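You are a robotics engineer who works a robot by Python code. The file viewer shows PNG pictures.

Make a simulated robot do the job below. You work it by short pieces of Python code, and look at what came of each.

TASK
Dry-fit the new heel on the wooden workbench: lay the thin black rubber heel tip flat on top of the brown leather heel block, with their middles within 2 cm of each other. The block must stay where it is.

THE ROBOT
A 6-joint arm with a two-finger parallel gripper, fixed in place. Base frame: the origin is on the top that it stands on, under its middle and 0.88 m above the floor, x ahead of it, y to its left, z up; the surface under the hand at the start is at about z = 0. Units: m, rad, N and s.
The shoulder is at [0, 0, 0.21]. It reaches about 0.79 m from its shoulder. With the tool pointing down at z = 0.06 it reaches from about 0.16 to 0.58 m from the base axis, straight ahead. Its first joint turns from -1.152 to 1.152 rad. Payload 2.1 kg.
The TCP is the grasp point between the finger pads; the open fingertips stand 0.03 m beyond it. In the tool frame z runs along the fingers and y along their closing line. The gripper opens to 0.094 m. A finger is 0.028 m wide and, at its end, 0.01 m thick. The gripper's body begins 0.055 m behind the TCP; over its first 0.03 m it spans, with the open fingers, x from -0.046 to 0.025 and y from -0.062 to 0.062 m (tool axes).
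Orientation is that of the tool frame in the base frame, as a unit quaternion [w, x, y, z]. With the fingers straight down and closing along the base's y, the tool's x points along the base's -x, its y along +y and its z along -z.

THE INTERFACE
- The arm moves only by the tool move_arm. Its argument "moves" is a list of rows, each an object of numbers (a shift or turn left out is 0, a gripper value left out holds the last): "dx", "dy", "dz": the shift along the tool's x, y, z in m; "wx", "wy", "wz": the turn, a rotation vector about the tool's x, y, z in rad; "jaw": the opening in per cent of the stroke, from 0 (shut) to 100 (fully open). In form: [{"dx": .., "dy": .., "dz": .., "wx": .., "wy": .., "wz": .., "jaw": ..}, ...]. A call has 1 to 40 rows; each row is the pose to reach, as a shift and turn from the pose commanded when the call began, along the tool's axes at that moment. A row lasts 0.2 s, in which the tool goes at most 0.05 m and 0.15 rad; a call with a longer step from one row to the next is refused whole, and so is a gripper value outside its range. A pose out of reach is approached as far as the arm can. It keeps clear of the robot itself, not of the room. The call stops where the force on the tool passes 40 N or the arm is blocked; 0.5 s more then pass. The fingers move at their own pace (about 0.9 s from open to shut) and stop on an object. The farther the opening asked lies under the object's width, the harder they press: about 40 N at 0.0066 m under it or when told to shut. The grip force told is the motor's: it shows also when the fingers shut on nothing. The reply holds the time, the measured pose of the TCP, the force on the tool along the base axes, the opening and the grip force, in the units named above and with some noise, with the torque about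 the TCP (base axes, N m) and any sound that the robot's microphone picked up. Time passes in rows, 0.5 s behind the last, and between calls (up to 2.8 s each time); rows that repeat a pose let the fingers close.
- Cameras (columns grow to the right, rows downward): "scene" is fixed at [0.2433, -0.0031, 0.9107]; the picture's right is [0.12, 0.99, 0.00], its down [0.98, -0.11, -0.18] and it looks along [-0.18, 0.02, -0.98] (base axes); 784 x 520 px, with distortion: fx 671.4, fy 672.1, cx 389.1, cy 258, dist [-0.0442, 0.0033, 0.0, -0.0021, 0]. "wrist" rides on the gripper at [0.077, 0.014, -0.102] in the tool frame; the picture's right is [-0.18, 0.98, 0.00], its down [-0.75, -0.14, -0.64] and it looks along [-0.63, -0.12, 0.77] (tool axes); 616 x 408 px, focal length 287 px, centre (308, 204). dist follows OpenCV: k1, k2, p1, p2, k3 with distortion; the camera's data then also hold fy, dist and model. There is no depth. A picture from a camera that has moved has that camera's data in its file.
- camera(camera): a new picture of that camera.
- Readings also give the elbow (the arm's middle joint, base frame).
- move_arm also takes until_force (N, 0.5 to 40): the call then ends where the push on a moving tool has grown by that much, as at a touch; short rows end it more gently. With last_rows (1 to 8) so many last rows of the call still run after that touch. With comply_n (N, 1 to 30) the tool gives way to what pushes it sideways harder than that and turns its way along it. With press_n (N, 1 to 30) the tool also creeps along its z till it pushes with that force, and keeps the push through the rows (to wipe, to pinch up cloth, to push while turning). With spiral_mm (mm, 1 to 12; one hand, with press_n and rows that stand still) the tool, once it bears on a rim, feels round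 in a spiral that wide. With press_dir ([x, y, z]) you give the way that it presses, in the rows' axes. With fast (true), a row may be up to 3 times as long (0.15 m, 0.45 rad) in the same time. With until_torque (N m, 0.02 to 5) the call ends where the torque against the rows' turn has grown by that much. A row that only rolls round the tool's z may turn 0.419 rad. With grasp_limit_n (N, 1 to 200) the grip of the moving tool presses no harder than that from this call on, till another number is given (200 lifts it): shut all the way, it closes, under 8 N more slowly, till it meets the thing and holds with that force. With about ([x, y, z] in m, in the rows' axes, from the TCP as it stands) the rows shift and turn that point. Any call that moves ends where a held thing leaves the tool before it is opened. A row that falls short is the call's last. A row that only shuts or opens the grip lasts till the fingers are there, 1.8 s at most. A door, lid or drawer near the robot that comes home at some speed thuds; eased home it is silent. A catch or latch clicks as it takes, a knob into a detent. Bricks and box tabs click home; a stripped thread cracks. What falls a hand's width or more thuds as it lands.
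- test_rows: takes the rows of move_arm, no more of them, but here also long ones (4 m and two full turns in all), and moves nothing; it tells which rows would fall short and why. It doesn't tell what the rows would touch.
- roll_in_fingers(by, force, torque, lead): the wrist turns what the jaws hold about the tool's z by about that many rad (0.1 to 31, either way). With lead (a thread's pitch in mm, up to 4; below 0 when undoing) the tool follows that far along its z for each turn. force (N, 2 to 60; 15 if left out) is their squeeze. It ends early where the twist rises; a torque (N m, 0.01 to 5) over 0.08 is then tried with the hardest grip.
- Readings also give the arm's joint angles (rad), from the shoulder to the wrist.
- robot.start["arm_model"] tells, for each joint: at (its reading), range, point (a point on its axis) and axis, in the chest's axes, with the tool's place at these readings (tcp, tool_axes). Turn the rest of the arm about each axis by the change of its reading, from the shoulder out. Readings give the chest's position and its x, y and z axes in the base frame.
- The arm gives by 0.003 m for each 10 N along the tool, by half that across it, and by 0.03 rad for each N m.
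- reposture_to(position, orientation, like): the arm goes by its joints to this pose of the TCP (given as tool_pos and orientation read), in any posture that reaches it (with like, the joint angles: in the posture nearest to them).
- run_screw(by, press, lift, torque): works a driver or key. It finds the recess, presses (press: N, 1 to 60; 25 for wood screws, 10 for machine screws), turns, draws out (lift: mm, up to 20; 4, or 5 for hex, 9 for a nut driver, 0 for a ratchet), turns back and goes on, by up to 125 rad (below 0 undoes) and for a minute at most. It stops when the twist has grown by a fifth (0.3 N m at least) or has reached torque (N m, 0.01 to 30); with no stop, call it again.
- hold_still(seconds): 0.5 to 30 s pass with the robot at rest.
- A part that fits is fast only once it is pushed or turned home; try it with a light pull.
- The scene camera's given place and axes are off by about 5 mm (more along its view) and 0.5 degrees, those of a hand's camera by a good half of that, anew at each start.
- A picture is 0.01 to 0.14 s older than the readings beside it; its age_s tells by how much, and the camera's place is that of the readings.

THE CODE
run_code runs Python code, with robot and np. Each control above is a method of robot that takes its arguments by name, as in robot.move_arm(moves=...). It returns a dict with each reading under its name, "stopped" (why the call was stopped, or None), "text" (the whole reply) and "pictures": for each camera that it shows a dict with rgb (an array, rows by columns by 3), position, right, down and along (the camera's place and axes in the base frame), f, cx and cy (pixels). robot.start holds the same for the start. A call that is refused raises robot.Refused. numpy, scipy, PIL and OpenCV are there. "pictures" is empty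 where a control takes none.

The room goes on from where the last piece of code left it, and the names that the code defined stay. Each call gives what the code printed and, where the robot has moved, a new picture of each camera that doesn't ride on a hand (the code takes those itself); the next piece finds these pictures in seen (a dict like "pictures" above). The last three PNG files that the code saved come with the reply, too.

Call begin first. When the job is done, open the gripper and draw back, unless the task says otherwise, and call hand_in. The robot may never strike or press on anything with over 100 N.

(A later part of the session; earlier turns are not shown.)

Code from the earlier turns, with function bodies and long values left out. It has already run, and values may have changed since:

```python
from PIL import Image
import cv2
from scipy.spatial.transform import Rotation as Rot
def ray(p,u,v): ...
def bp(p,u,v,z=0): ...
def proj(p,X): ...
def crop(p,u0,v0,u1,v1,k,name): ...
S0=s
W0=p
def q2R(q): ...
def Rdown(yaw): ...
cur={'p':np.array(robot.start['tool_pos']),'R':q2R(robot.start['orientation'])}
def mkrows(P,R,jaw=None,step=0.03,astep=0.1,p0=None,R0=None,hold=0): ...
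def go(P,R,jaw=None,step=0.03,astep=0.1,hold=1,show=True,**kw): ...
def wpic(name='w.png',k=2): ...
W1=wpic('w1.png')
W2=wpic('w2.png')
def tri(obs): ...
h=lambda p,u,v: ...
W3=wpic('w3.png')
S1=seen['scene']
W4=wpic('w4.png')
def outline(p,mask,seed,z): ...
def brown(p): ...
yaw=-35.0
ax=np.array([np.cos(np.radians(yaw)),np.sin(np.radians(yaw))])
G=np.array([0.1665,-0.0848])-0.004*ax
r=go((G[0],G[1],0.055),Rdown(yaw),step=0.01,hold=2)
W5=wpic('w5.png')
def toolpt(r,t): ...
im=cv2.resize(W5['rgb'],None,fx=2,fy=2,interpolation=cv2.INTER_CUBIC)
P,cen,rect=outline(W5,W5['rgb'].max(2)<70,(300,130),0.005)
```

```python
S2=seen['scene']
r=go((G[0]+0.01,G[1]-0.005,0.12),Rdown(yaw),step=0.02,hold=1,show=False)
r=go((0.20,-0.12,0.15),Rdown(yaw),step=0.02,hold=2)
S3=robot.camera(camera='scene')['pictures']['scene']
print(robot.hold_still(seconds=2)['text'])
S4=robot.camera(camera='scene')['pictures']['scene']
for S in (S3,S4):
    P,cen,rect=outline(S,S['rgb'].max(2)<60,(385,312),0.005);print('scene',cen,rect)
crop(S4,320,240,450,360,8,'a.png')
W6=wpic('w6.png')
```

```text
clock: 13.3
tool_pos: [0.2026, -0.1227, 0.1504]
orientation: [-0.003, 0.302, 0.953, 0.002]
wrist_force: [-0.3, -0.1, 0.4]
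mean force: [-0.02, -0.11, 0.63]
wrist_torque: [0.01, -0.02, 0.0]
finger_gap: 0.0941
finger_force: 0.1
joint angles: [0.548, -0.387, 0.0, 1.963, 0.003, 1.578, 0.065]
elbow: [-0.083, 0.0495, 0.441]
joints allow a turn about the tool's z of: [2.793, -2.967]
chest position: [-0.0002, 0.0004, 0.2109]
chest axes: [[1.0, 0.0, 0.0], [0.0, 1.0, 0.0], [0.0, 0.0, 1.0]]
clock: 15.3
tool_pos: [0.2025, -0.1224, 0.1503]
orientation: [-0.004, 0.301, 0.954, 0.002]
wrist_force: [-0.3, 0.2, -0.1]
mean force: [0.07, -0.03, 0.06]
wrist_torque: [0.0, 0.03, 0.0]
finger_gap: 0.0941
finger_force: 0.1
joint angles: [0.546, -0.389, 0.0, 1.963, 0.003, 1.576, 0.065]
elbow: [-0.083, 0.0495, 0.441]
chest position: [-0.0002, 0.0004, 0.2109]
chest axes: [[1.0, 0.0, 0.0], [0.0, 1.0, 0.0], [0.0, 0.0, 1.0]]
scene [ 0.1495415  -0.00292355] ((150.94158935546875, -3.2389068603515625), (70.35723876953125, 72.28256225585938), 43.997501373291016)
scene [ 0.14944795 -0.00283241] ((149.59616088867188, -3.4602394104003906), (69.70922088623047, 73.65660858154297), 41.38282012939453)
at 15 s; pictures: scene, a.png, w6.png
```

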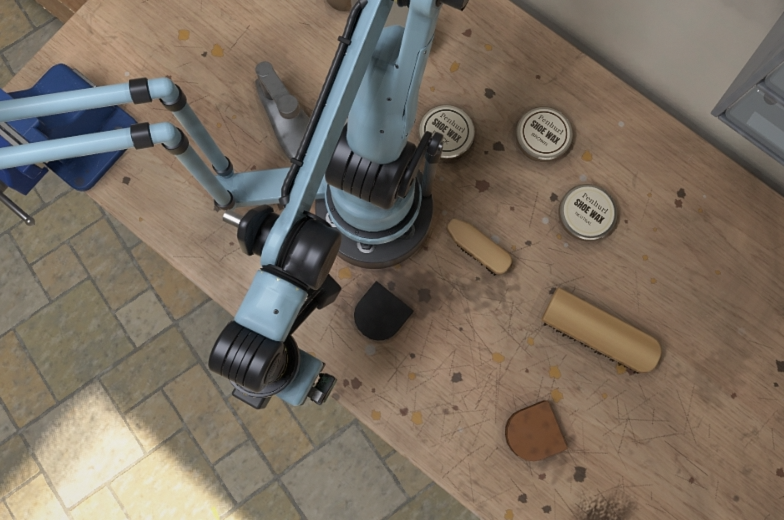

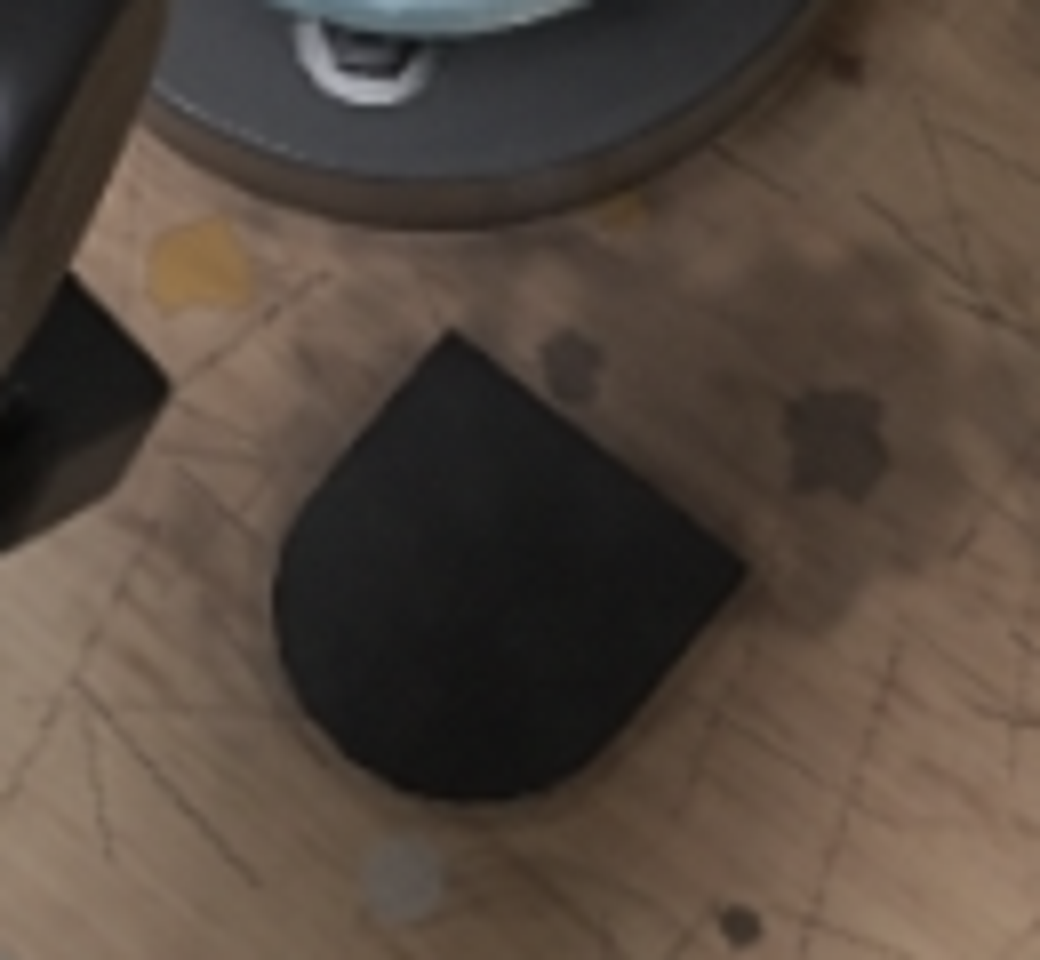

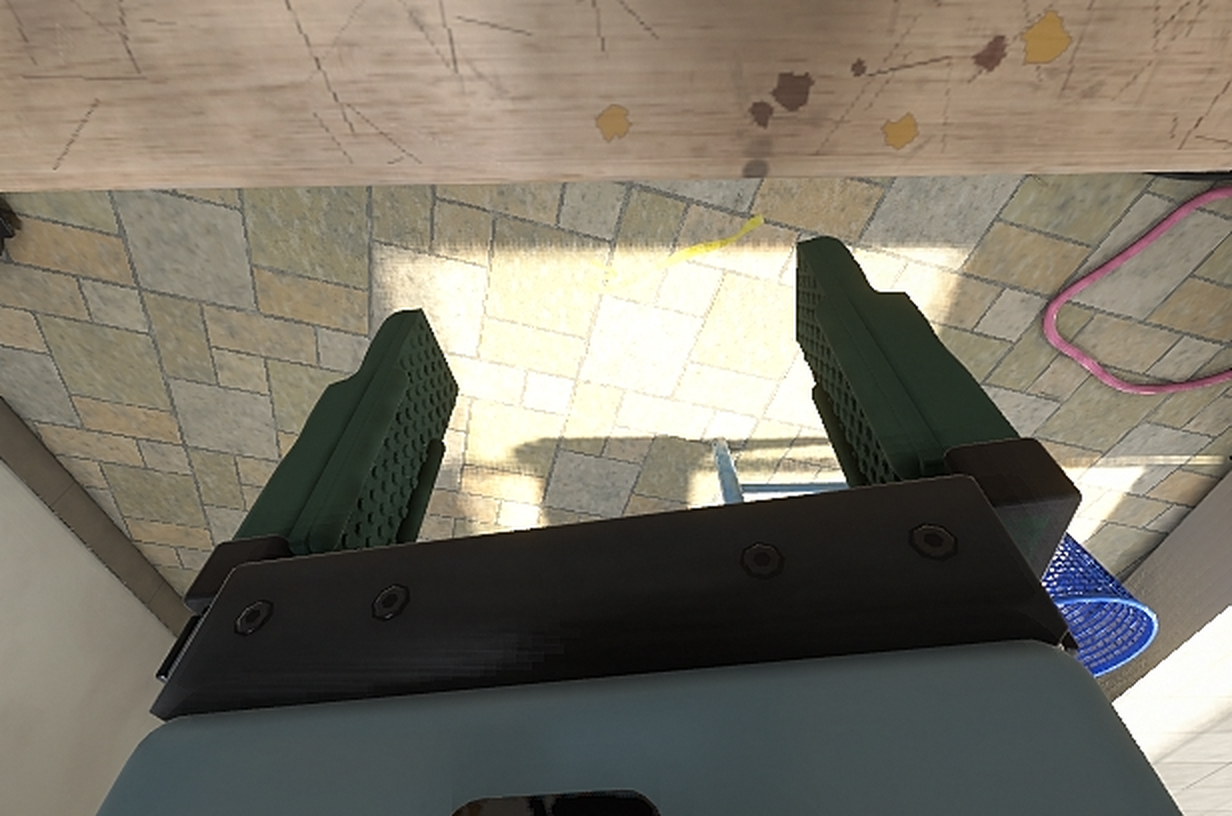

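```python
c1=bp(S4,376.5-.5,281-.5,0.005);c2=bp(S4,413.5-.5,311.25-.5,0.005)
print(c1,c2,np.degrees(np.arctan2(*(c2-c1)[1::-1])),np.linalg.norm(c2-c1))
for yw in(-45,135):
  for P in [(0.14,-0.006,0.15),(0.14,-0.006,0.10),(0.14,-0.006,0.06),(0.138,-0.004,0.028),(0.15,-0.006,0.028)]:
    rows=mkrows(P,Rdown(yw),step=1,astep=4)
    print(yw,P,robot.test_rows(moves=rows)['text'])
```

```text
[ 0.10434422 -0.00499251  0.005     ] [0.15120652 0.04012583 0.005     ] 43.91379928217315 0.06505182615135786
-45 (0.14, -0.006, 0.15) would fall short: row 1 (row 1: joint 2 at its end (1 is at the shoulder); short by 0.015 m and 0.017 rad; no clear posture reaches the last pose from here; it does with the tool turned by [-0.192, 0.192, 0.0] rad about the base axes)
-45 (0.14, -0.006, 0.1) every row is in reach
-45 (0.14, -0.006, 0.06) would fall short: row 1 (row 1: the arm would meet the robot's body; short by 0.017 m and 0.017 rad; no clear posture reaches the last pose from here; it does with the tool turned by [-0.192, 0.192, 0.0] rad about the base axes)
-45 (0.138, -0.004, 0.028) would fall short: row 1 (row 1: the arm would meet the robot's body; short by 0.045 m and 0.035 rad; no clear posture reaches the last pose from here; it does with the tool turned by [-0.192, 0.192, 0.0] rad about the base axes)
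-45 (0.15, -0.006, 0.028) would fall short: row 1 (row 1: the arm would meet the robot's body; short by 0.032 m and 0.035 rad; no clear posture reaches the last pose from here; it does with the tool turned by [-0.192, 0.192, 0.0] rad about the base axes)
135 (0.14, -0.006, 0.15) would fall short: row 1 (row 1: joint 2 at its end (1 is at the shoulder); short by 0.016 m and 0.349 rad; no clear posture reaches the last pose from here; it does with the tool turned by [-0.192, 0.192, 0.0] rad about the base axes)
135 (0.14, -0.006, 0.1) every row is in reach
135 (0.14, -0.006, 0.06) would fall short: row 1 (row 1: the arm would meet the robot's body; short by 0.015 m and 0.262 rad; no clear posture reaches the last pose from here; it does with the tool turned by [-0.192, 0.192, 0.0] rad about the base axes)
135 (0.138, -0.004, 0.028) would fall short: row 1 (row 1: the arm would meet the robot's body; short by 0.043 m and 0.716 rad; no clear posture reaches the last pose from here; it does with the tool turned by [-0.192, 0.192, 0.0] rad about the base axes)
135 (0.15, -0.006, 0.028) would fall short: row 1 (row 1: the arm would meet the robot's body; short by 0.03 m and 0.524 rad; no clear posture reaches the last pose from here; it does with the tool turned by [-0.192, 0.192, 0.0] rad about the base axes)
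at 15 s; pictures: scene
```

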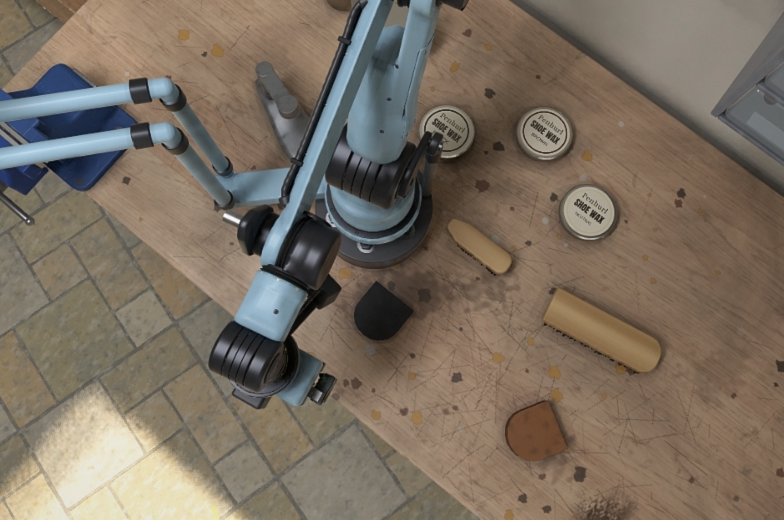

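```python
def Rlean(yaw,th,flip=False):
    # heel axis at yaw; wrist leans toward +axis by th
    cl=np.array([-np.sin(np.radians(yaw)),np.cos(np.radians(yaw)),0])
    return Rot.from_rotvec(cl*np.radians(th))*Rdown(yaw+(180 if flip else 0))
print(Rlean(-46,20).apply([0,0,1]))
def path_rows(way):
    rows=[]
    for P,R in way:
        rows+=mkrows(P,R,step=10,astep=10)
    return rows
for flip in(False,True):
  for th in (10,15,20,25,30):
    R=Rlean(-46,th,flip)
    way=[((0.22,-0.03,0.13),Rdown(-46+(90 if flip else 0))),((0.2,-0.02,0.11),R),((0.1405,-0.006,0.08),R),((0.1405,-0.006,0.05),R),((0.1405,-0.006,0.03),R)]
    print(flip,th,robot.test_rows(moves=path_rows(way))['text'][:300])
```

```text
[-0.23758716  0.2460287  -0.93969262]
False 10 would fall short: row 5 (row 5: the arm would meet the robot's body; short by 0.017 m and 0.0 rad; no clear posture reaches the last pose from here; it does with the tool turned by [-0.175, 0.192, 0.052] rad about the base axes)
False 15 every row is in reach
False 20 every row is in reach
False 25 would fall short: row 5 (row 5: joint 3 at its end (1 is at the shoulder); short by 0.004 m and 0.0 rad; no clear posture reaches the last pose from here; it does with the tool turned by [-0.244, 0.0, 0.07] rad about the base axes)
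False 30 would fall short: row 3, 4, 5 (row 3: joint 5 at its end (1 is at the shoulder); short by 0.012 m and 0.017 rad; no clear posture reaches the last pose from here; it does with the tool turned by [-0.192, -0.175, 0.0] rad about the base axes)
True 10 would fall short: row 5 (row 5: the arm would meet the robot's body; short by 0.013 m and 0.0 rad; no clear posture reaches the last pose from here; it does with the tool turned by [-0.175, 0.192, 0.052] rad about the base axes)
True 15 every row is in reach
True 20 every row is in reach
True 25 every row is in reach
True 30 would fall short: row 4, 5 (row 4: joint 5 at its end (1 is at the shoulder); short by 0.029 m and 0.017 rad; no clear posture reaches the last pose from here; it does with the tool turned by [-0.192, -0.175, 0.0] rad about the base axes)
at 15 s; pictures: scene
```

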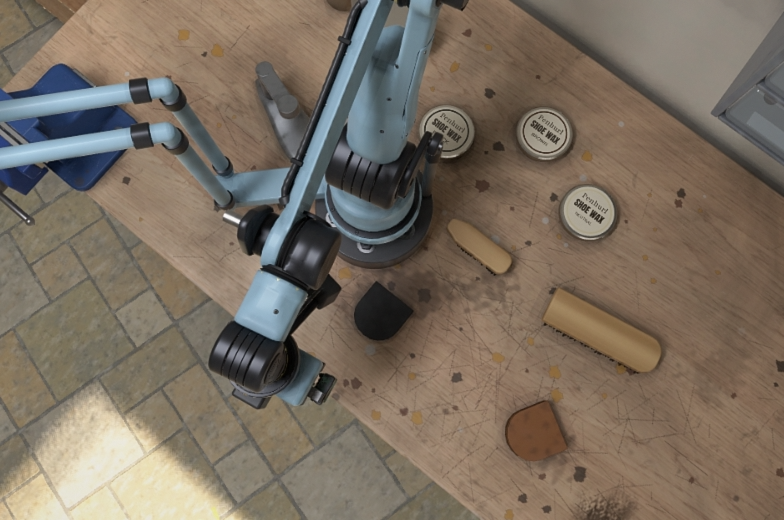

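```python
R=Rlean(-46,17)
way=[((0.2,-0.03,0.13),R),((0.155,-0.015,0.10),R),((0.1405,-0.006,0.08),R),((0.139,-0.005,0.05),R),((0.138,-0.004,0.029),R)]
print(robot.test_rows(moves=path_rows(way))['text'])
r=go(*way[0],show=False);print(r['stopped'])
r=go(*way[1],step=0.015,hold=2)
W7=wpic('w7.png')
```

```text
every row is in reach
None
clock: 17.8
tool_pos: [0.1561, -0.0162, 0.0991]
orientation: [-0.133, 0.387, 0.911, 0.058]
wrist_force: [0.0, 0.1, 0.2]
mean force: [-0.15, 0.04, -0.1]
wrist_torque: [0.01, 0.02, -0.01]
finger_gap: 0.0941
finger_force: 0.1
joint angles: [0.284, -0.374, 0.0, 2.248, 0.15, 1.824, 0.539]
elbow: [-0.0862, 0.0258, 0.4423]
joints allow a turn about the tool's z of: [2.443, -3.491]
chest position: [-0.0002, 0.0004, 0.2109]
chest axes: [[1.0, 0.0, 0.0], [0.0, 1.0, 0.0], [0.0, 0.0, 1.0]]
at 18 s; pictures: scene, w7.png
```

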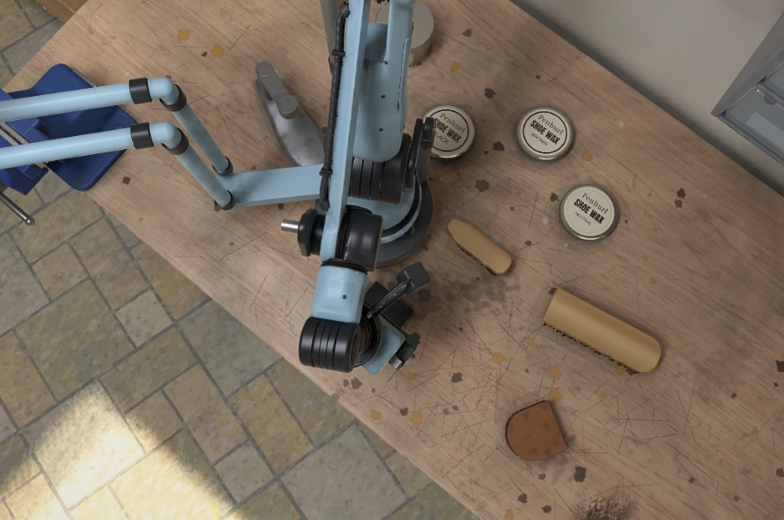

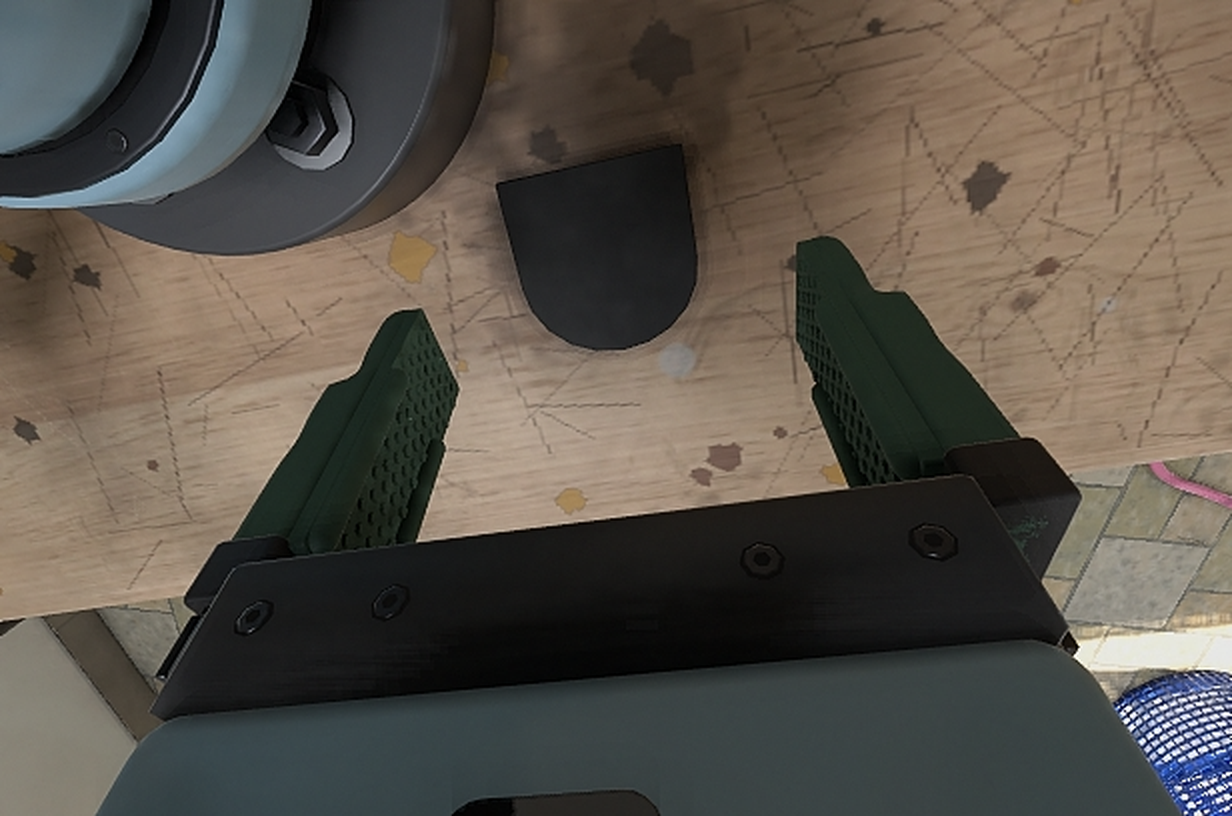

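```python
def dshape(p,a,b,z,k=2):
    A=bp(p,a[0]/k-.5,a[1]/k-.5,z);B=bp(p,b[0]/k-.5,b[1]/k-.5,z)
    d=(B-A)[:2];L=np.linalg.norm(d);d/=L;n=np.array([d[1],-d[0]])
    return (A+B)[:2]/2,L,np.degrees(np.arctan2(n[1],n[0])),n
m,L,a,n=dshape(W7,(497,185),(682,144),0.005);print(m,L,a,m+0.031*n)
P,cen,rect=outline(W7,W7['rgb'].max(2)<52,(300,125),0.005);print(cen,rect)
T=m+0.031*n
yawT=a
R=Rlean(yawT,17)
r=go((T[0]+0.003,T[1]-0.002,0.075),R,step=0.01,show=False)
r=go((T[0],T[1],0.048),R,step=0.008,hold=2)
W8=wpic('w8.png')
```

```text
[0.11864115 0.01250222] 0.06541560803433001 -44.794281666654555 [ 0.14064002 -0.00933925]
[ 0.13956246 -0.0075241 ] ((142.1484832763672, -7.7451019287109375), (71.4292984008789, 72.37491607666016), 45.059043884277344)
clock: 20.2
tool_pos: [0.1412, -0.0097, 0.0472]
orientation: [-0.135, 0.379, 0.914, 0.056]
wrist_force: [0.6, 0.5, 0.1]
mean force: [0.03, -0.16, 0.02]
wrist_torque: [0.0, 0.0, 0.04]
finger_gap: 0.0941
finger_force: 0.1
joint angles: [0.272, -0.096, 0.0, 2.677, 0.148, 1.826, 0.532]
elbow: [-0.0211, 0.0075, 0.4594]
joints allow a turn about the tool's z of: [0.175, -1.745]
chest position: [-0.0002, 0.0004, 0.2109]
chest axes: [[1.0, 0.0, 0.0], [0.0, 1.0, 0.0], [0.0, 0.0, 1.0]]
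at 20 s; pictures: scene, w8.png
```

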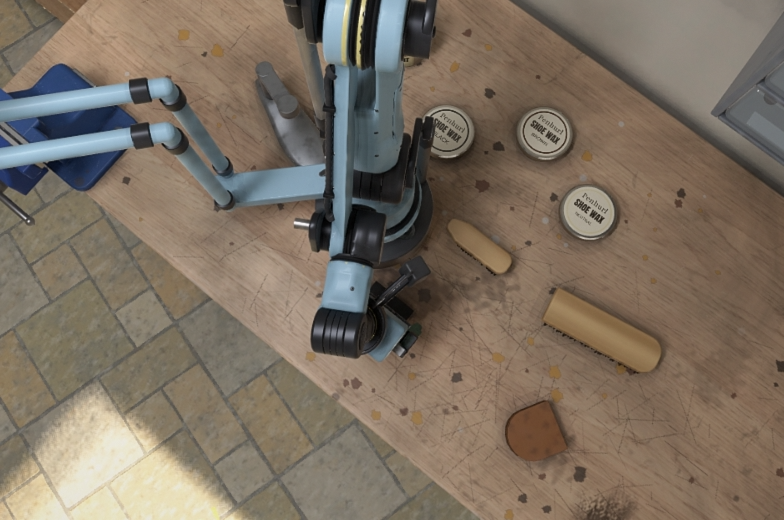

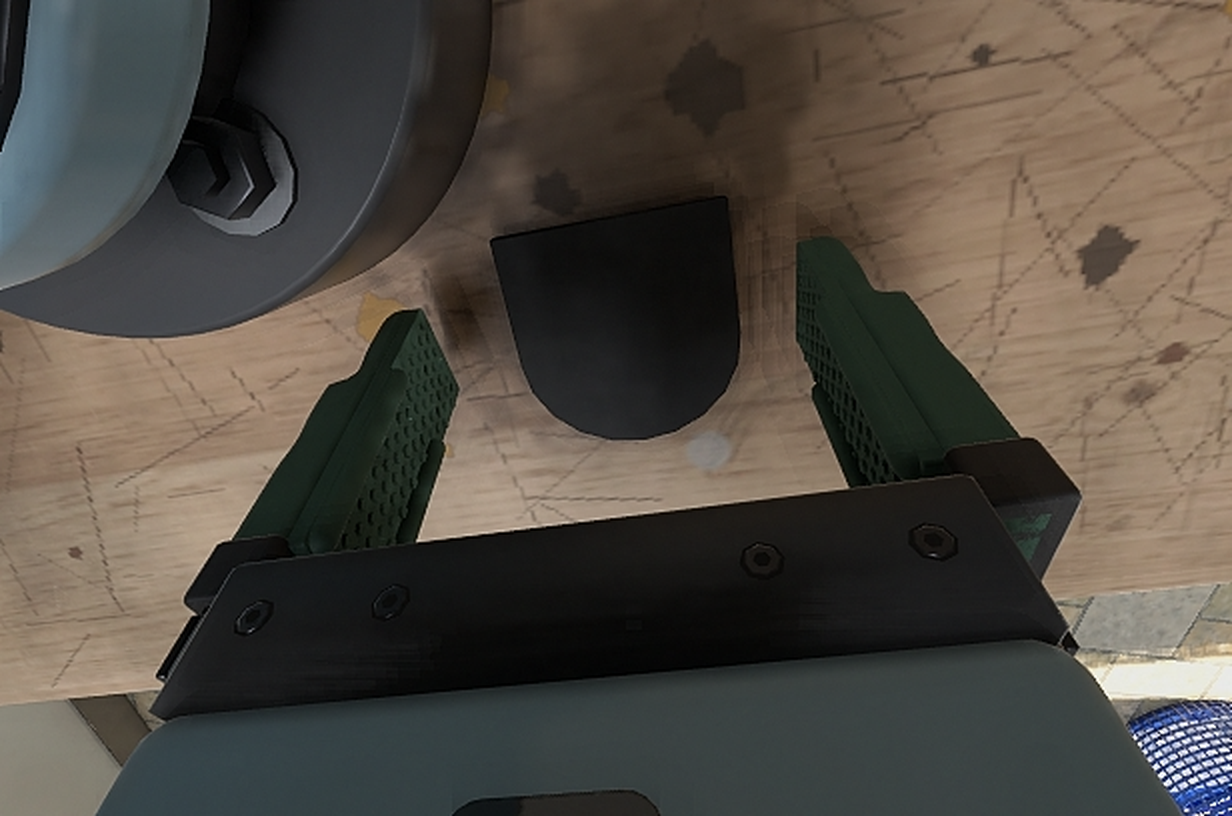

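```python
m,L,a,n=dshape(W8,(490,242),(727,197),0.005);print(m,L,a,m+0.031*n)
cl=np.array([-n[1],n[0]])
T2=m+0.030*n+0.0015*cl;print(T2)
r=go((T2[0],T2[1],0.041),R,step=0.005,hold=1,show=False);print(r['tool_pos'],r['stopped'])
print(robot.test_rows(moves=mkrows((T2[0],T2[1],0.028),R,step=0.001))['text'])
r=go((T2[0],T2[1],0.028),R,step=0.001,hold=0,until_force=3)
print([toolpt(r,[x,y,0.03]).round(4) for x in(-0.014,0.014) for y in (-0.047,0.047)])
W9=wpic('w9.png')
```

```text
[0.11840217 0.01179082] 0.06514664205491243 -44.72191974262922 [ 0.14042861 -0.01002284]
[ 0.14077358 -0.00825338]
[0.1415, -0.009, 0.0406] None
every row is in reach
clock: 23.7
tool_pos: [0.141, -0.0077, 0.0326]
orientation: [-0.135, 0.379, 0.914, 0.056]
wrist_force: [0.2, 0.5, 2.5]
wrist_torque: [-0.12, 0.07, 0.01]
finger_gap: 0.0941
finger_force: 0.1
joint angles: [0.262, 0.061, 0.0, 2.845, 0.15, 1.824, 0.543]
elbow: [0.0148, -0.004, 0.4595]
joints allow a turn about the tool's z of: [0.349, -1.745]
chest position: [-0.0002, 0.0004, 0.2109]
chest axes: [[1.0, 0.0, 0.0], [0.0, 1.0, 0.0], [0.0, 0.0, 1.0]]
stopped in row 11: the force on the tool changed by as much as was asked; the commanded pose now lies on the row's line, as far along as the tool got
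[array([ 0.1111, -0.0443, -0.0002]), array([ 0.1776,  0.0222, -0.0002]), array([ 0.0921, -0.0253,  0.0079]), array([0.1587, 0.0411, 0.0079])]
at 24 s; pictures: scene, w9.png
```

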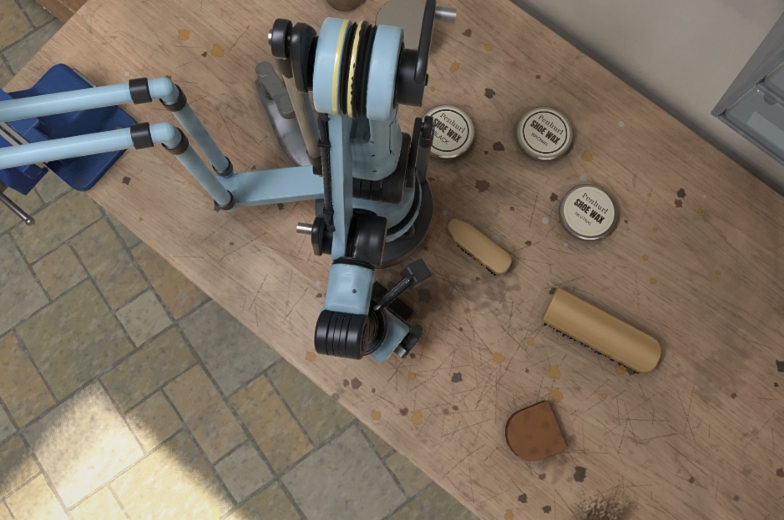

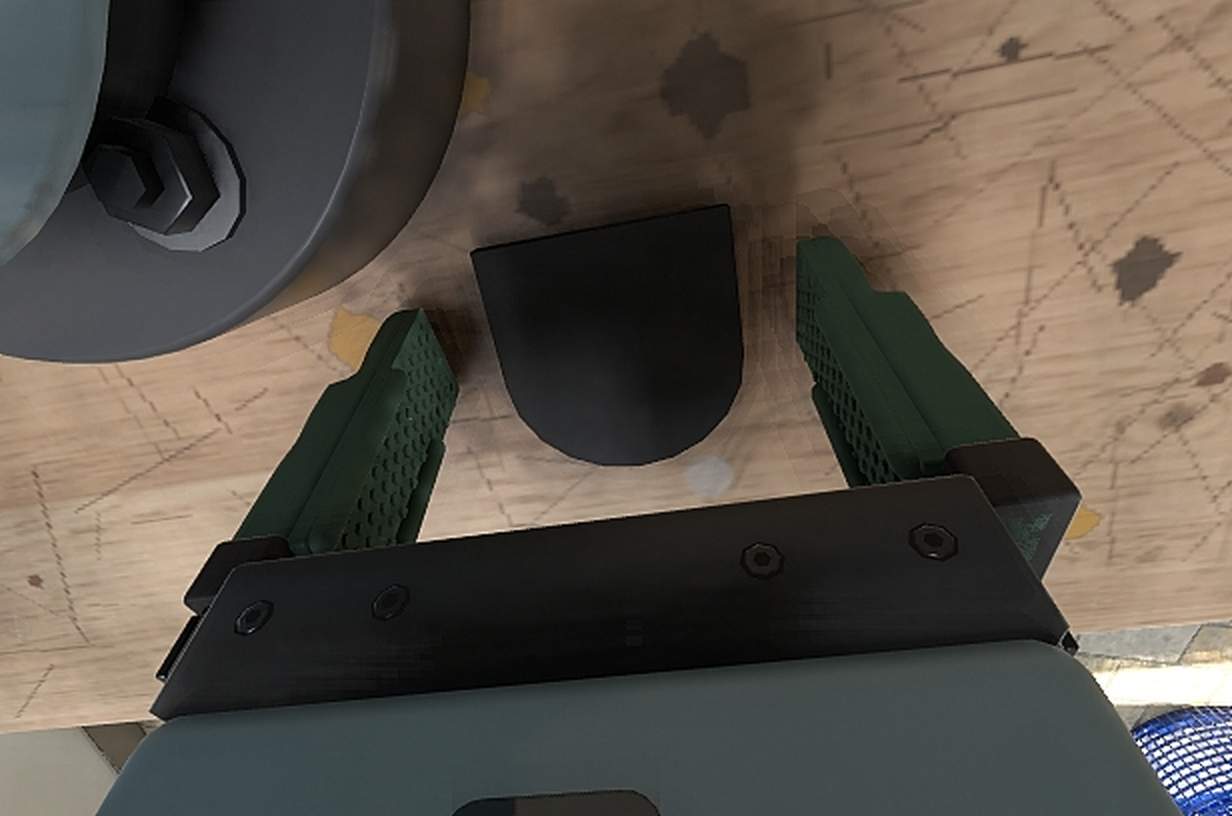

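```python
cur['R']=R
p=cur['p'].copy()
r=go(p+[0,0,0.0010],R,hold=2)
rows=[dict(jaw=78.)]*3
r=robot.move_arm(moves=rows);print(r['tool_pos'],r['finger_gap'],r['wrist_force'])
r=robot.move_arm(moves=[dict(jaw=0.)]*6,grasp_limit_n=15);print(r['text'])
W10=wpic('w10.png')
```

```text
clock: 24.3
tool_pos: [0.141, -0.0077, 0.0327]
orientation: [-0.135, 0.379, 0.914, 0.056]
wrist_force: [-0.3, 0.5, -0.3]
mean force: [0.02, -0.61, 0.02]
wrist_torque: [0.0, -0.01, -0.01]
finger_gap: 0.0941
finger_force: 0.0
joint angles: [0.264, 0.059, 0.0, 2.845, 0.15, 1.824, 0.543]
elbow: [0.0138, -0.002, 0.4608]
joints allow a turn about the tool's z of: [0.175, -1.745]
chest position: [-0.0002, 0.0004, 0.2109]
chest axes: [[1.0, 0.0, 0.0], [0.0, 1.0, 0.0], [0.0, 0.0, 1.0]]
[0.1422, -0.0078, 0.0338] 0.0732 [-0.6, 1.0, 0.0]
clock: 28.1
tool_pos: [0.1423, -0.008, 0.0339]
orientation: [-0.136, 0.377, 0.915, 0.056]
wrist_force: [0.6, -1.3, -0.7]
mean force: [-0.17, -0.02, 1.74]
wrist_torque: [0.01, -0.03, 0.0]
finger_gap: 0.0651
finger_force: 11.9
joint angles: [0.262, 0.051, 0.0, 2.833, 0.15, 1.826, 0.539]
elbow: [0.0105, -0.0047, 0.4592]
joints allow a turn about the tool's z of: [2.443, -3.491]
chest position: [-0.0002, 0.0004, 0.2109]
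chest axes: [[1.0, 0.0, 0.0], [0.0, 1.0, 0.0], [0.0, 0.0, 1.0]]
at 28 s; pictures: scene, w10.png
```

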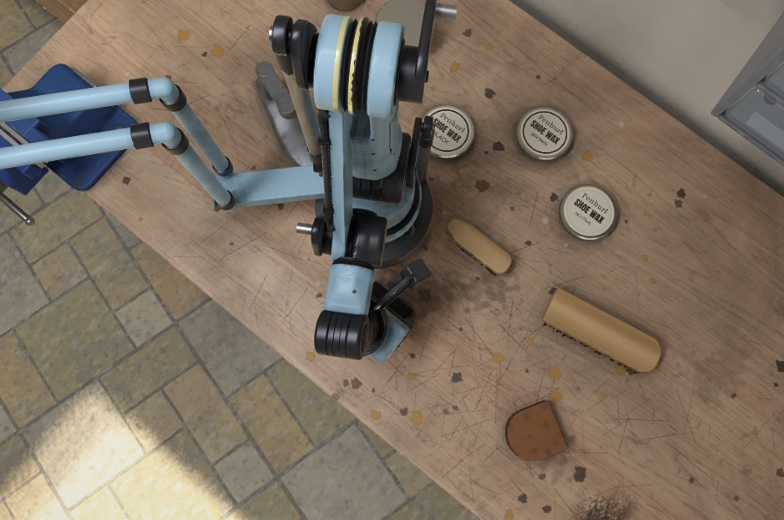

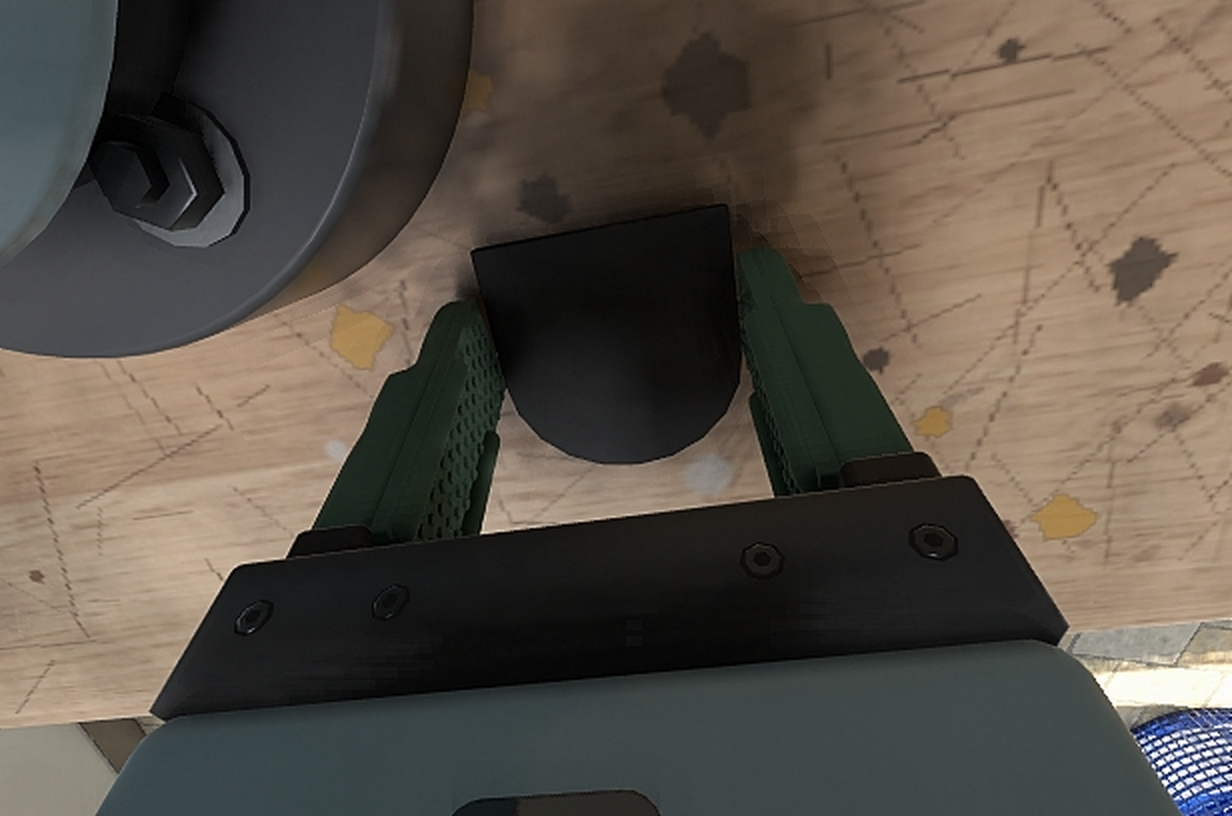

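```python
rG=r
p=cur['p'].copy()
r=go(p+[0.002,0,0.010],R,step=0.002,hold=2)
W11=wpic('w11.png')
```

```text
clock: 30.7
tool_pos: [0.1438, -0.0077, 0.0436]
orientation: [-0.135, 0.377, 0.915, 0.056]
wrist_force: [0.9, -1.4, 0.2]
mean force: [0.09, -0.07, -0.31]
wrist_torque: [-0.01, -0.01, 0.02]
finger_gap: 0.0651
finger_force: 11.7
joint angles: [0.255, -0.042, 0.0, 2.726, 0.152, 1.824, 0.546]
elbow: [-0.0091, 0.0023, 0.4614]
joints allow a turn about the tool's z of: [2.443, -3.491]
chest position: [-0.0002, 0.0004, 0.2109]
chest axes: [[1.0, 0.0, 0.0], [0.0, 1.0, 0.0], [0.0, 0.0, 1.0]]
at 31 s; pictures: scene, w11.png
```

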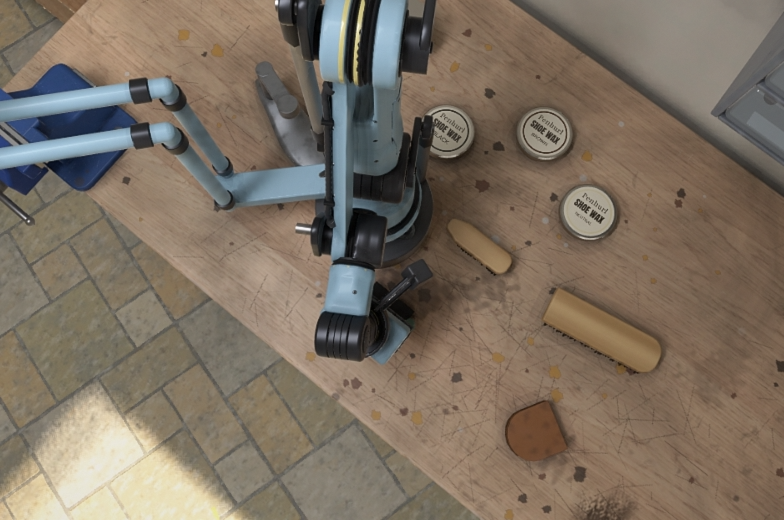

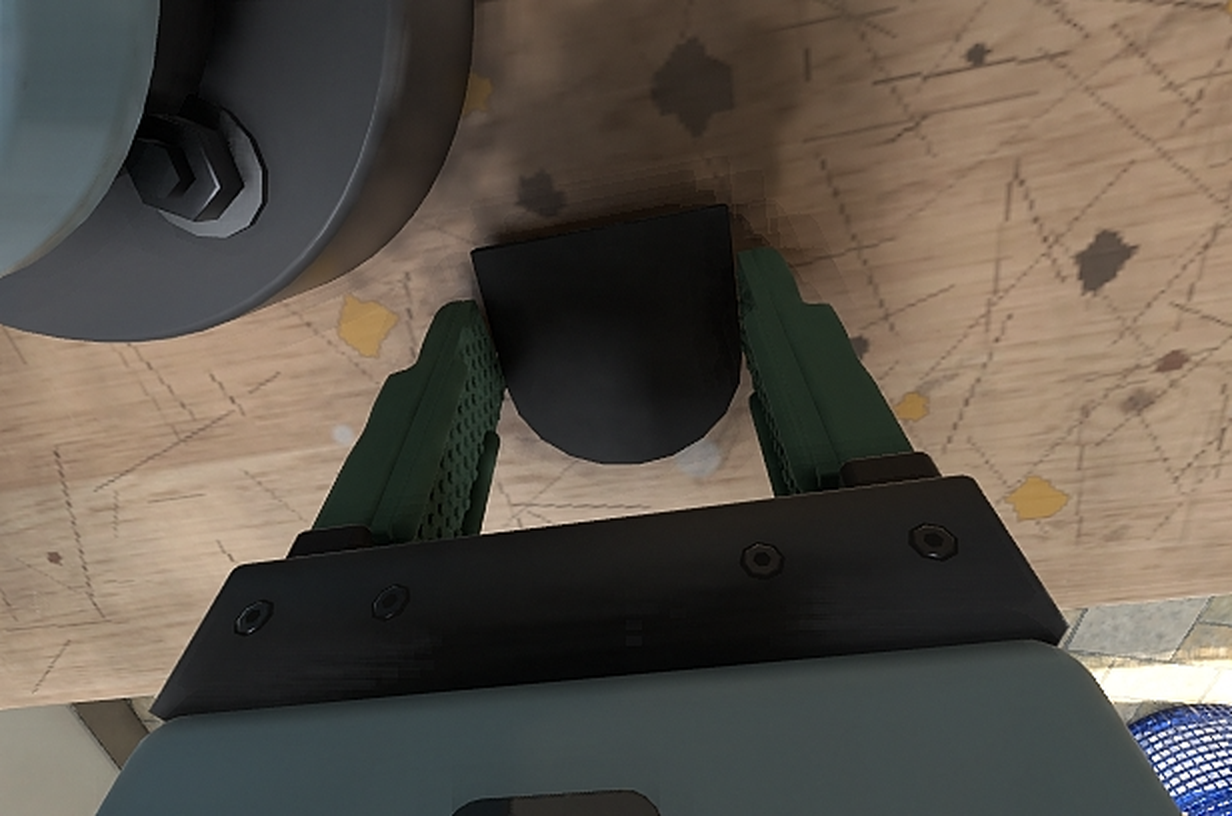

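```python
m,L,a,n=dshape(W10,(471,253),(728,204),0.005);print(m,L,a)
RG=q2R(rG['orientation']); 
m_tool=RG.inv().apply(np.r_[m,0.005]-rG['tool_pos']); print(m_tool)
yawB=-75.3; mB=np.array([(0.2798+0.343)/2,(0.1947+0.2108)/2])
RB=Rot.from_euler('z',yawB-a,degrees=True)*R
PB=np.r_[mB,0.027]-RB.apply(m_tool);print(PB)
way=[((0.17,-0.005,0.065),R),((0.24,0.04,0.085),Rot.from_euler('z',(yawB-a)/2,degrees=True)*R),((PB[0],PB[1],0.085),RB),((PB[0],PB[1],0.05),RB)]
print(robot.test_rows(moves=path_rows(way))['text'])
for w in way[:3]:
    r=go(*w,step=0.01,astep=0.04,show=False);print(r['stopped'],r['tool_pos'],r['finger_gap'])
    if r['stopped']: break
r=robot.hold_still(seconds=0.6);print(r['text'])
W12=wpic('w12.png')
```

```text
[0.11854167 0.01156633] 0.06539869116436767 -44.333346281602246
[ 0.02091684 -0.00284732  0.03656348]
[0.32170935 0.17370031 0.05585034]
every row is in reach
None [0.1704, -0.0063, 0.0659] 0.0651
None [0.2408, 0.0403, 0.0863] 0.0651
None [0.3226, 0.1727, 0.0853] 0.0651
clock: 41.2
tool_pos: [0.3226, 0.1727, 0.0851]
orientation: [-0.117, 0.606, 0.782, 0.09]
wrist_force: [0.4, 0.1, -1.3]
mean force: [-0.14, 0.28, -0.23]
wrist_torque: [-0.02, 0.02, 0.03]
finger_gap: 0.0651
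finger_force: 12.2
joint angles: [-0.333, 0.316, 0.0, 2.342, 0.297, 1.548, 1.649]
elbow: [0.0722, 0.0254, 0.4469]
chest position: [-0.0002, 0.0004, 0.2109]
chest axes: [[1.0, 0.0, 0.0], [0.0, 1.0, 0.0], [0.0, 0.0, 1.0]]
at 41 s; pictures: scene, w12.png
```

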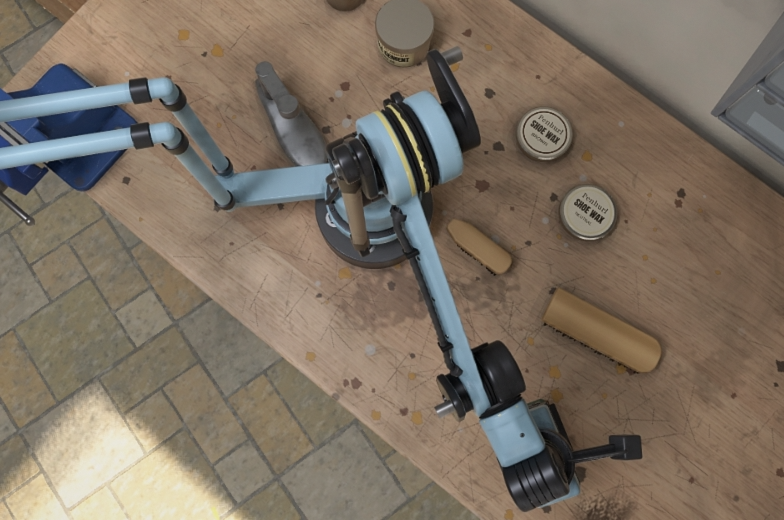

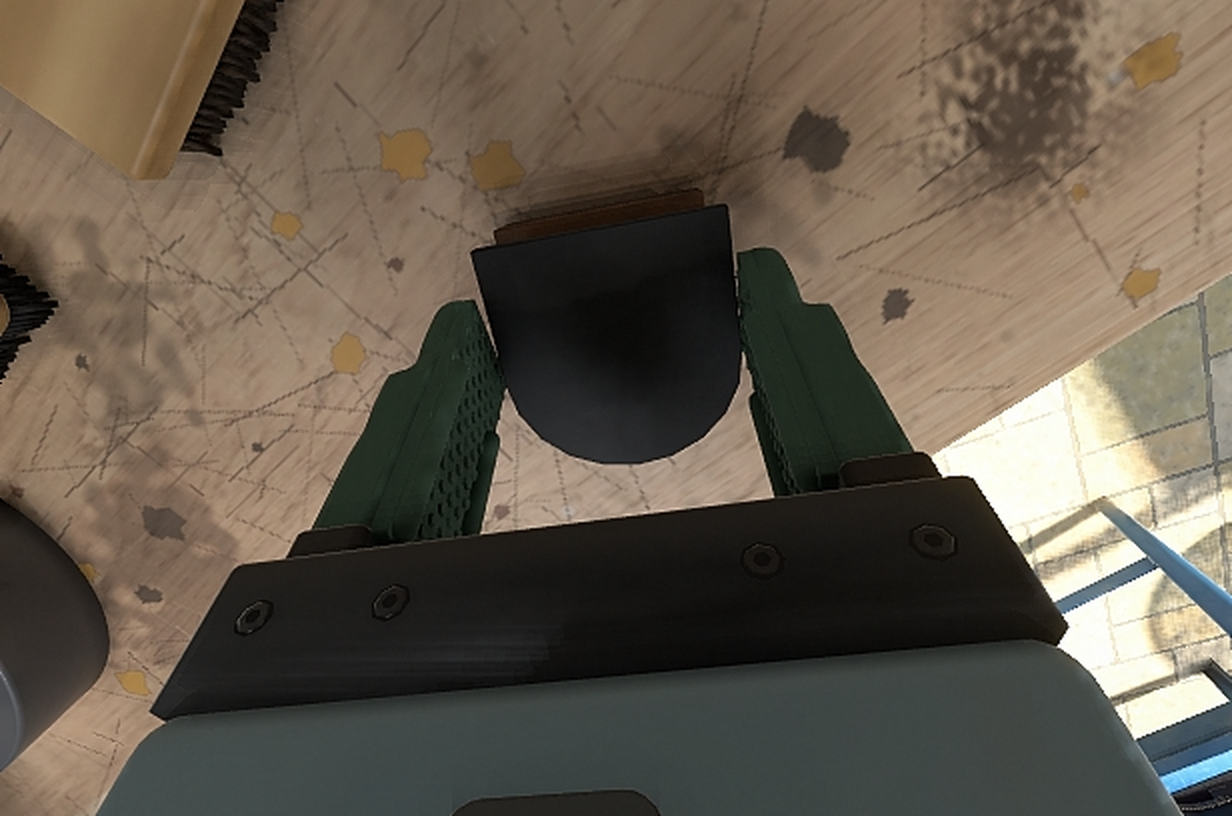

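```python
crop(W12,225,80,385,150,8,'a.png')
for z in (0.02,0.022,0.024):
    print(z,dshape(W12,(495,231),(703,190),z))
print('tip edge',toolpt(r,m_tool))
```

```text
0.02 (array([0.31052405, 0.20303304]), np.float64(0.06538888156901085), np.float64(-74.96766935810943), array([ 0.25936405, -0.96577963]))
0.022 (array([0.31068974, 0.20319109]), np.float64(0.06468426000037925), np.float64(-74.96766935810943), array([ 0.25936405, -0.96577963]))
0.024 (array([0.31085543, 0.20334914]), np.float64(0.06397963843174764), np.float64(-74.96766935810942), array([ 0.25936405, -0.96577963]))
tip edge [0.31215196 0.20168826 0.05623776]
at 41 s; pictures: a.png
```

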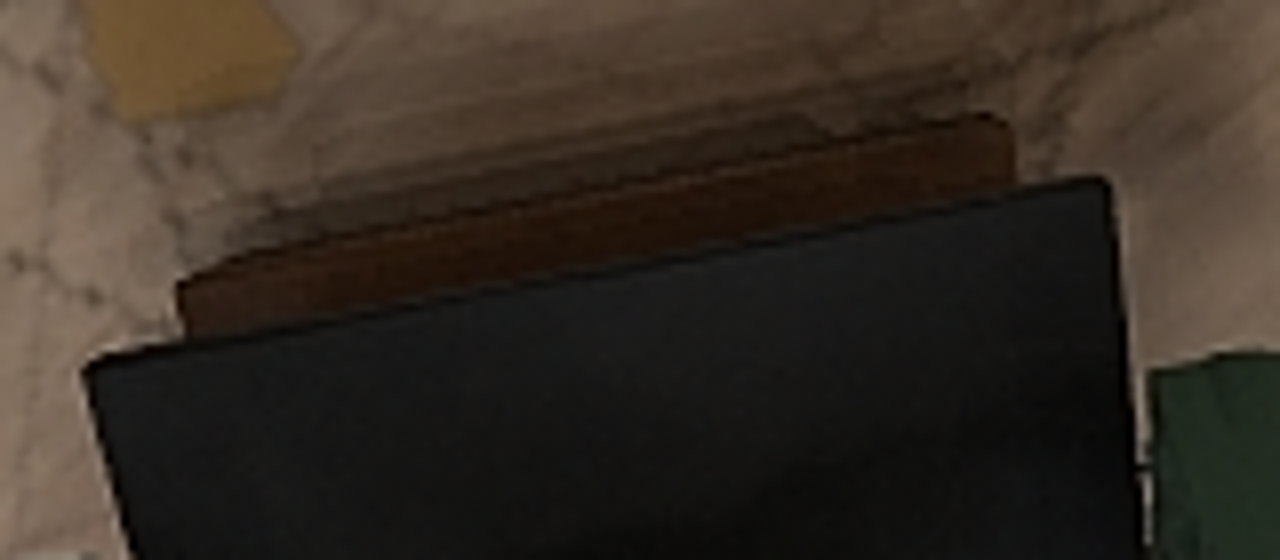

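```python
Q=np.array([PB[0]-0.0012,PB[1]+0.0008])
r=go((Q[0],Q[1],0.064),RB,step=0.005,hold=2,show=False);print(r['tool_pos'],r['wrist_force'],r['stopped'])
r=go((Q[0],Q[1],0.049),RB,step=0.0007,hold=0,until_force=2.0)
print('tip edge',toolpt(r,m_tool))
print(robot.hold_still(seconds=0.8)['text'])
W13=wpic('w13.png')
```

```text
[0.3211, 0.1743, 0.0644] [-0.1, -0.4, 0.5] None
clock: 46.2
tool_pos: [0.3196, 0.1735, 0.056]
orientation: [-0.116, 0.607, 0.781, 0.091]
wrist_force: [-0.7, -0.7, 1.6]
wrist_torque: [-0.04, 0.01, 0.0]
finger_gap: 0.0651
finger_force: 12.0
joint angles: [-0.339, 0.41, 0.0, 2.471, 0.297, 1.546, 1.653]
elbow: [0.0943, 0.0327, 0.4359]
joints allow a turn about the tool's z of: [1.222, -4.538]
chest position: [-0.0002, 0.0004, 0.2109]
chest axes: [[1.0, 0.0, 0.0], [0.0, 1.0, 0.0], [0.0, 0.0, 1.0]]
stopped in row 15: the force on the tool changed by as much as was asked; the commanded pose now lies on the row's line, as far along as the tool got
tip edge [0.30931264 0.20252993 0.02712193]
clock: 47.0
tool_pos: [0.3197, 0.1735, 0.056]
orientation: [-0.116, 0.607, 0.781, 0.091]
wrist_force: [0.2, 0.5, 0.2]
mean force: [0.18, 0.35, 0.14]
wrist_torque: [0.02, -0.02, 0.02]
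finger_gap: 0.0651
finger_force: 12.2
joint angles: [-0.339, 0.41, 0.0, 2.471, 0.297, 1.546, 1.655]
elbow: [0.0943, 0.0327, 0.4359]
chest position: [-0.0002, 0.0004, 0.2109]
chest axes: [[1.0, 0.0, 0.0], [0.0, 1.0, 0.0], [0.0, 0.0, 1.0]]
at 47 s; pictures: scene, w13.png
```

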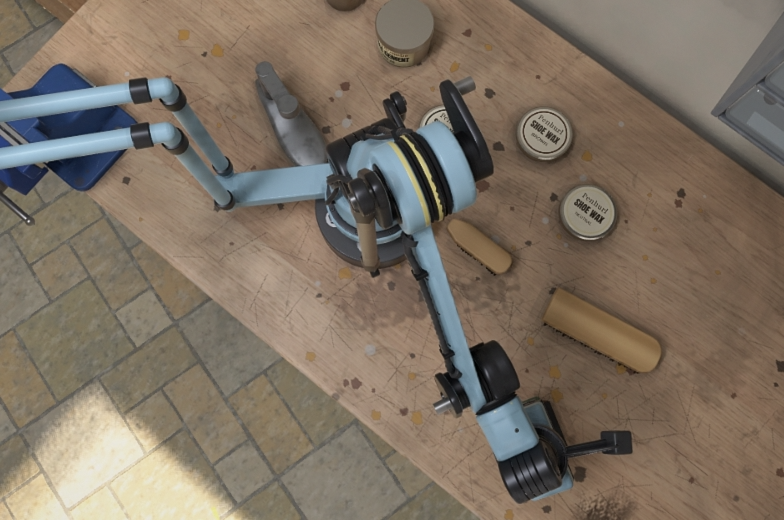

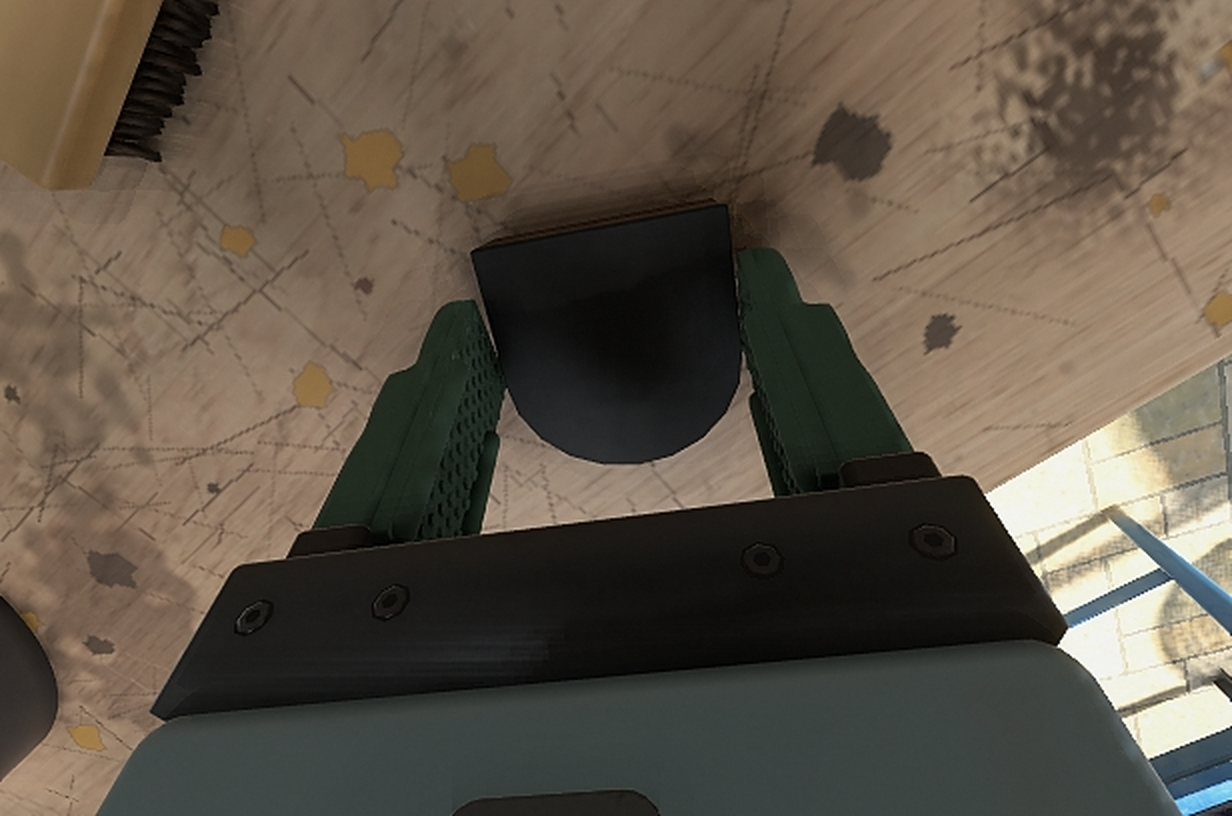

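```python
cur['R']=RB
r=robot.move_arm(moves=[dict(jaw=80.)]*3+[dict(jaw=100.)]*3);print(r['text'])
W14=wpic('w14.png')
if r['finger_gap']>0.088:
    p=cur['p'].copy()
    r=go(p+[0,0,0.02],RB,step=0.005,hold=0,show=False)
    r=go(p+[0,0,0.08],RB,step=0.02,hold=2)
    W15=wpic('w15.png')
```

```text
clock: 49.1
tool_pos: [0.3197, 0.1738, 0.056]
orientation: [-0.116, 0.607, 0.781, 0.091]
wrist_force: [-0.2, -0.3, -0.2]
mean force: [0.08, 0.16, 0.09]
wrist_torque: [-0.02, 0.0, -0.01]
finger_gap: 0.0938
finger_force: 0.1
joint angles: [-0.34, 0.41, 0.0, 2.471, 0.297, 1.545, 1.655]
elbow: [0.0943, 0.0327, 0.4359]
joints allow a turn about the tool's z of: [1.222, -4.538]
chest position: [-0.0002, 0.0004, 0.2109]
chest axes: [[1.0, 0.0, 0.0], [0.0, 1.0, 0.0], [0.0, 0.0, 1.0]]
clock: 51.5
tool_pos: [0.3211, 0.1744, 0.1373]
orientation: [-0.116, 0.607, 0.781, 0.091]
wrist_force: [0.0, 0.1, -0.4]
mean force: [-0.06, 0.43, 0.46]
wrist_torque: [-0.01, -0.02, 0.02]
finger_gap: 0.0938
finger_force: 0.1
joint angles: [-0.337, 0.173, 0.0, 2.128, 0.297, 1.546, 1.653]
elbow: [0.0443, 0.0121, 0.4554]
joints allow a turn about the tool's z of: [1.222, -4.538]
chest position: [-0.0002, 0.0004, 0.2109]
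chest axes: [[1.0, 0.0, 0.0], [0.0, 1.0, 0.0], [0.0, 0.0, 1.0]]
at 52 s; pictures: scene, w14.png, w15.png
```

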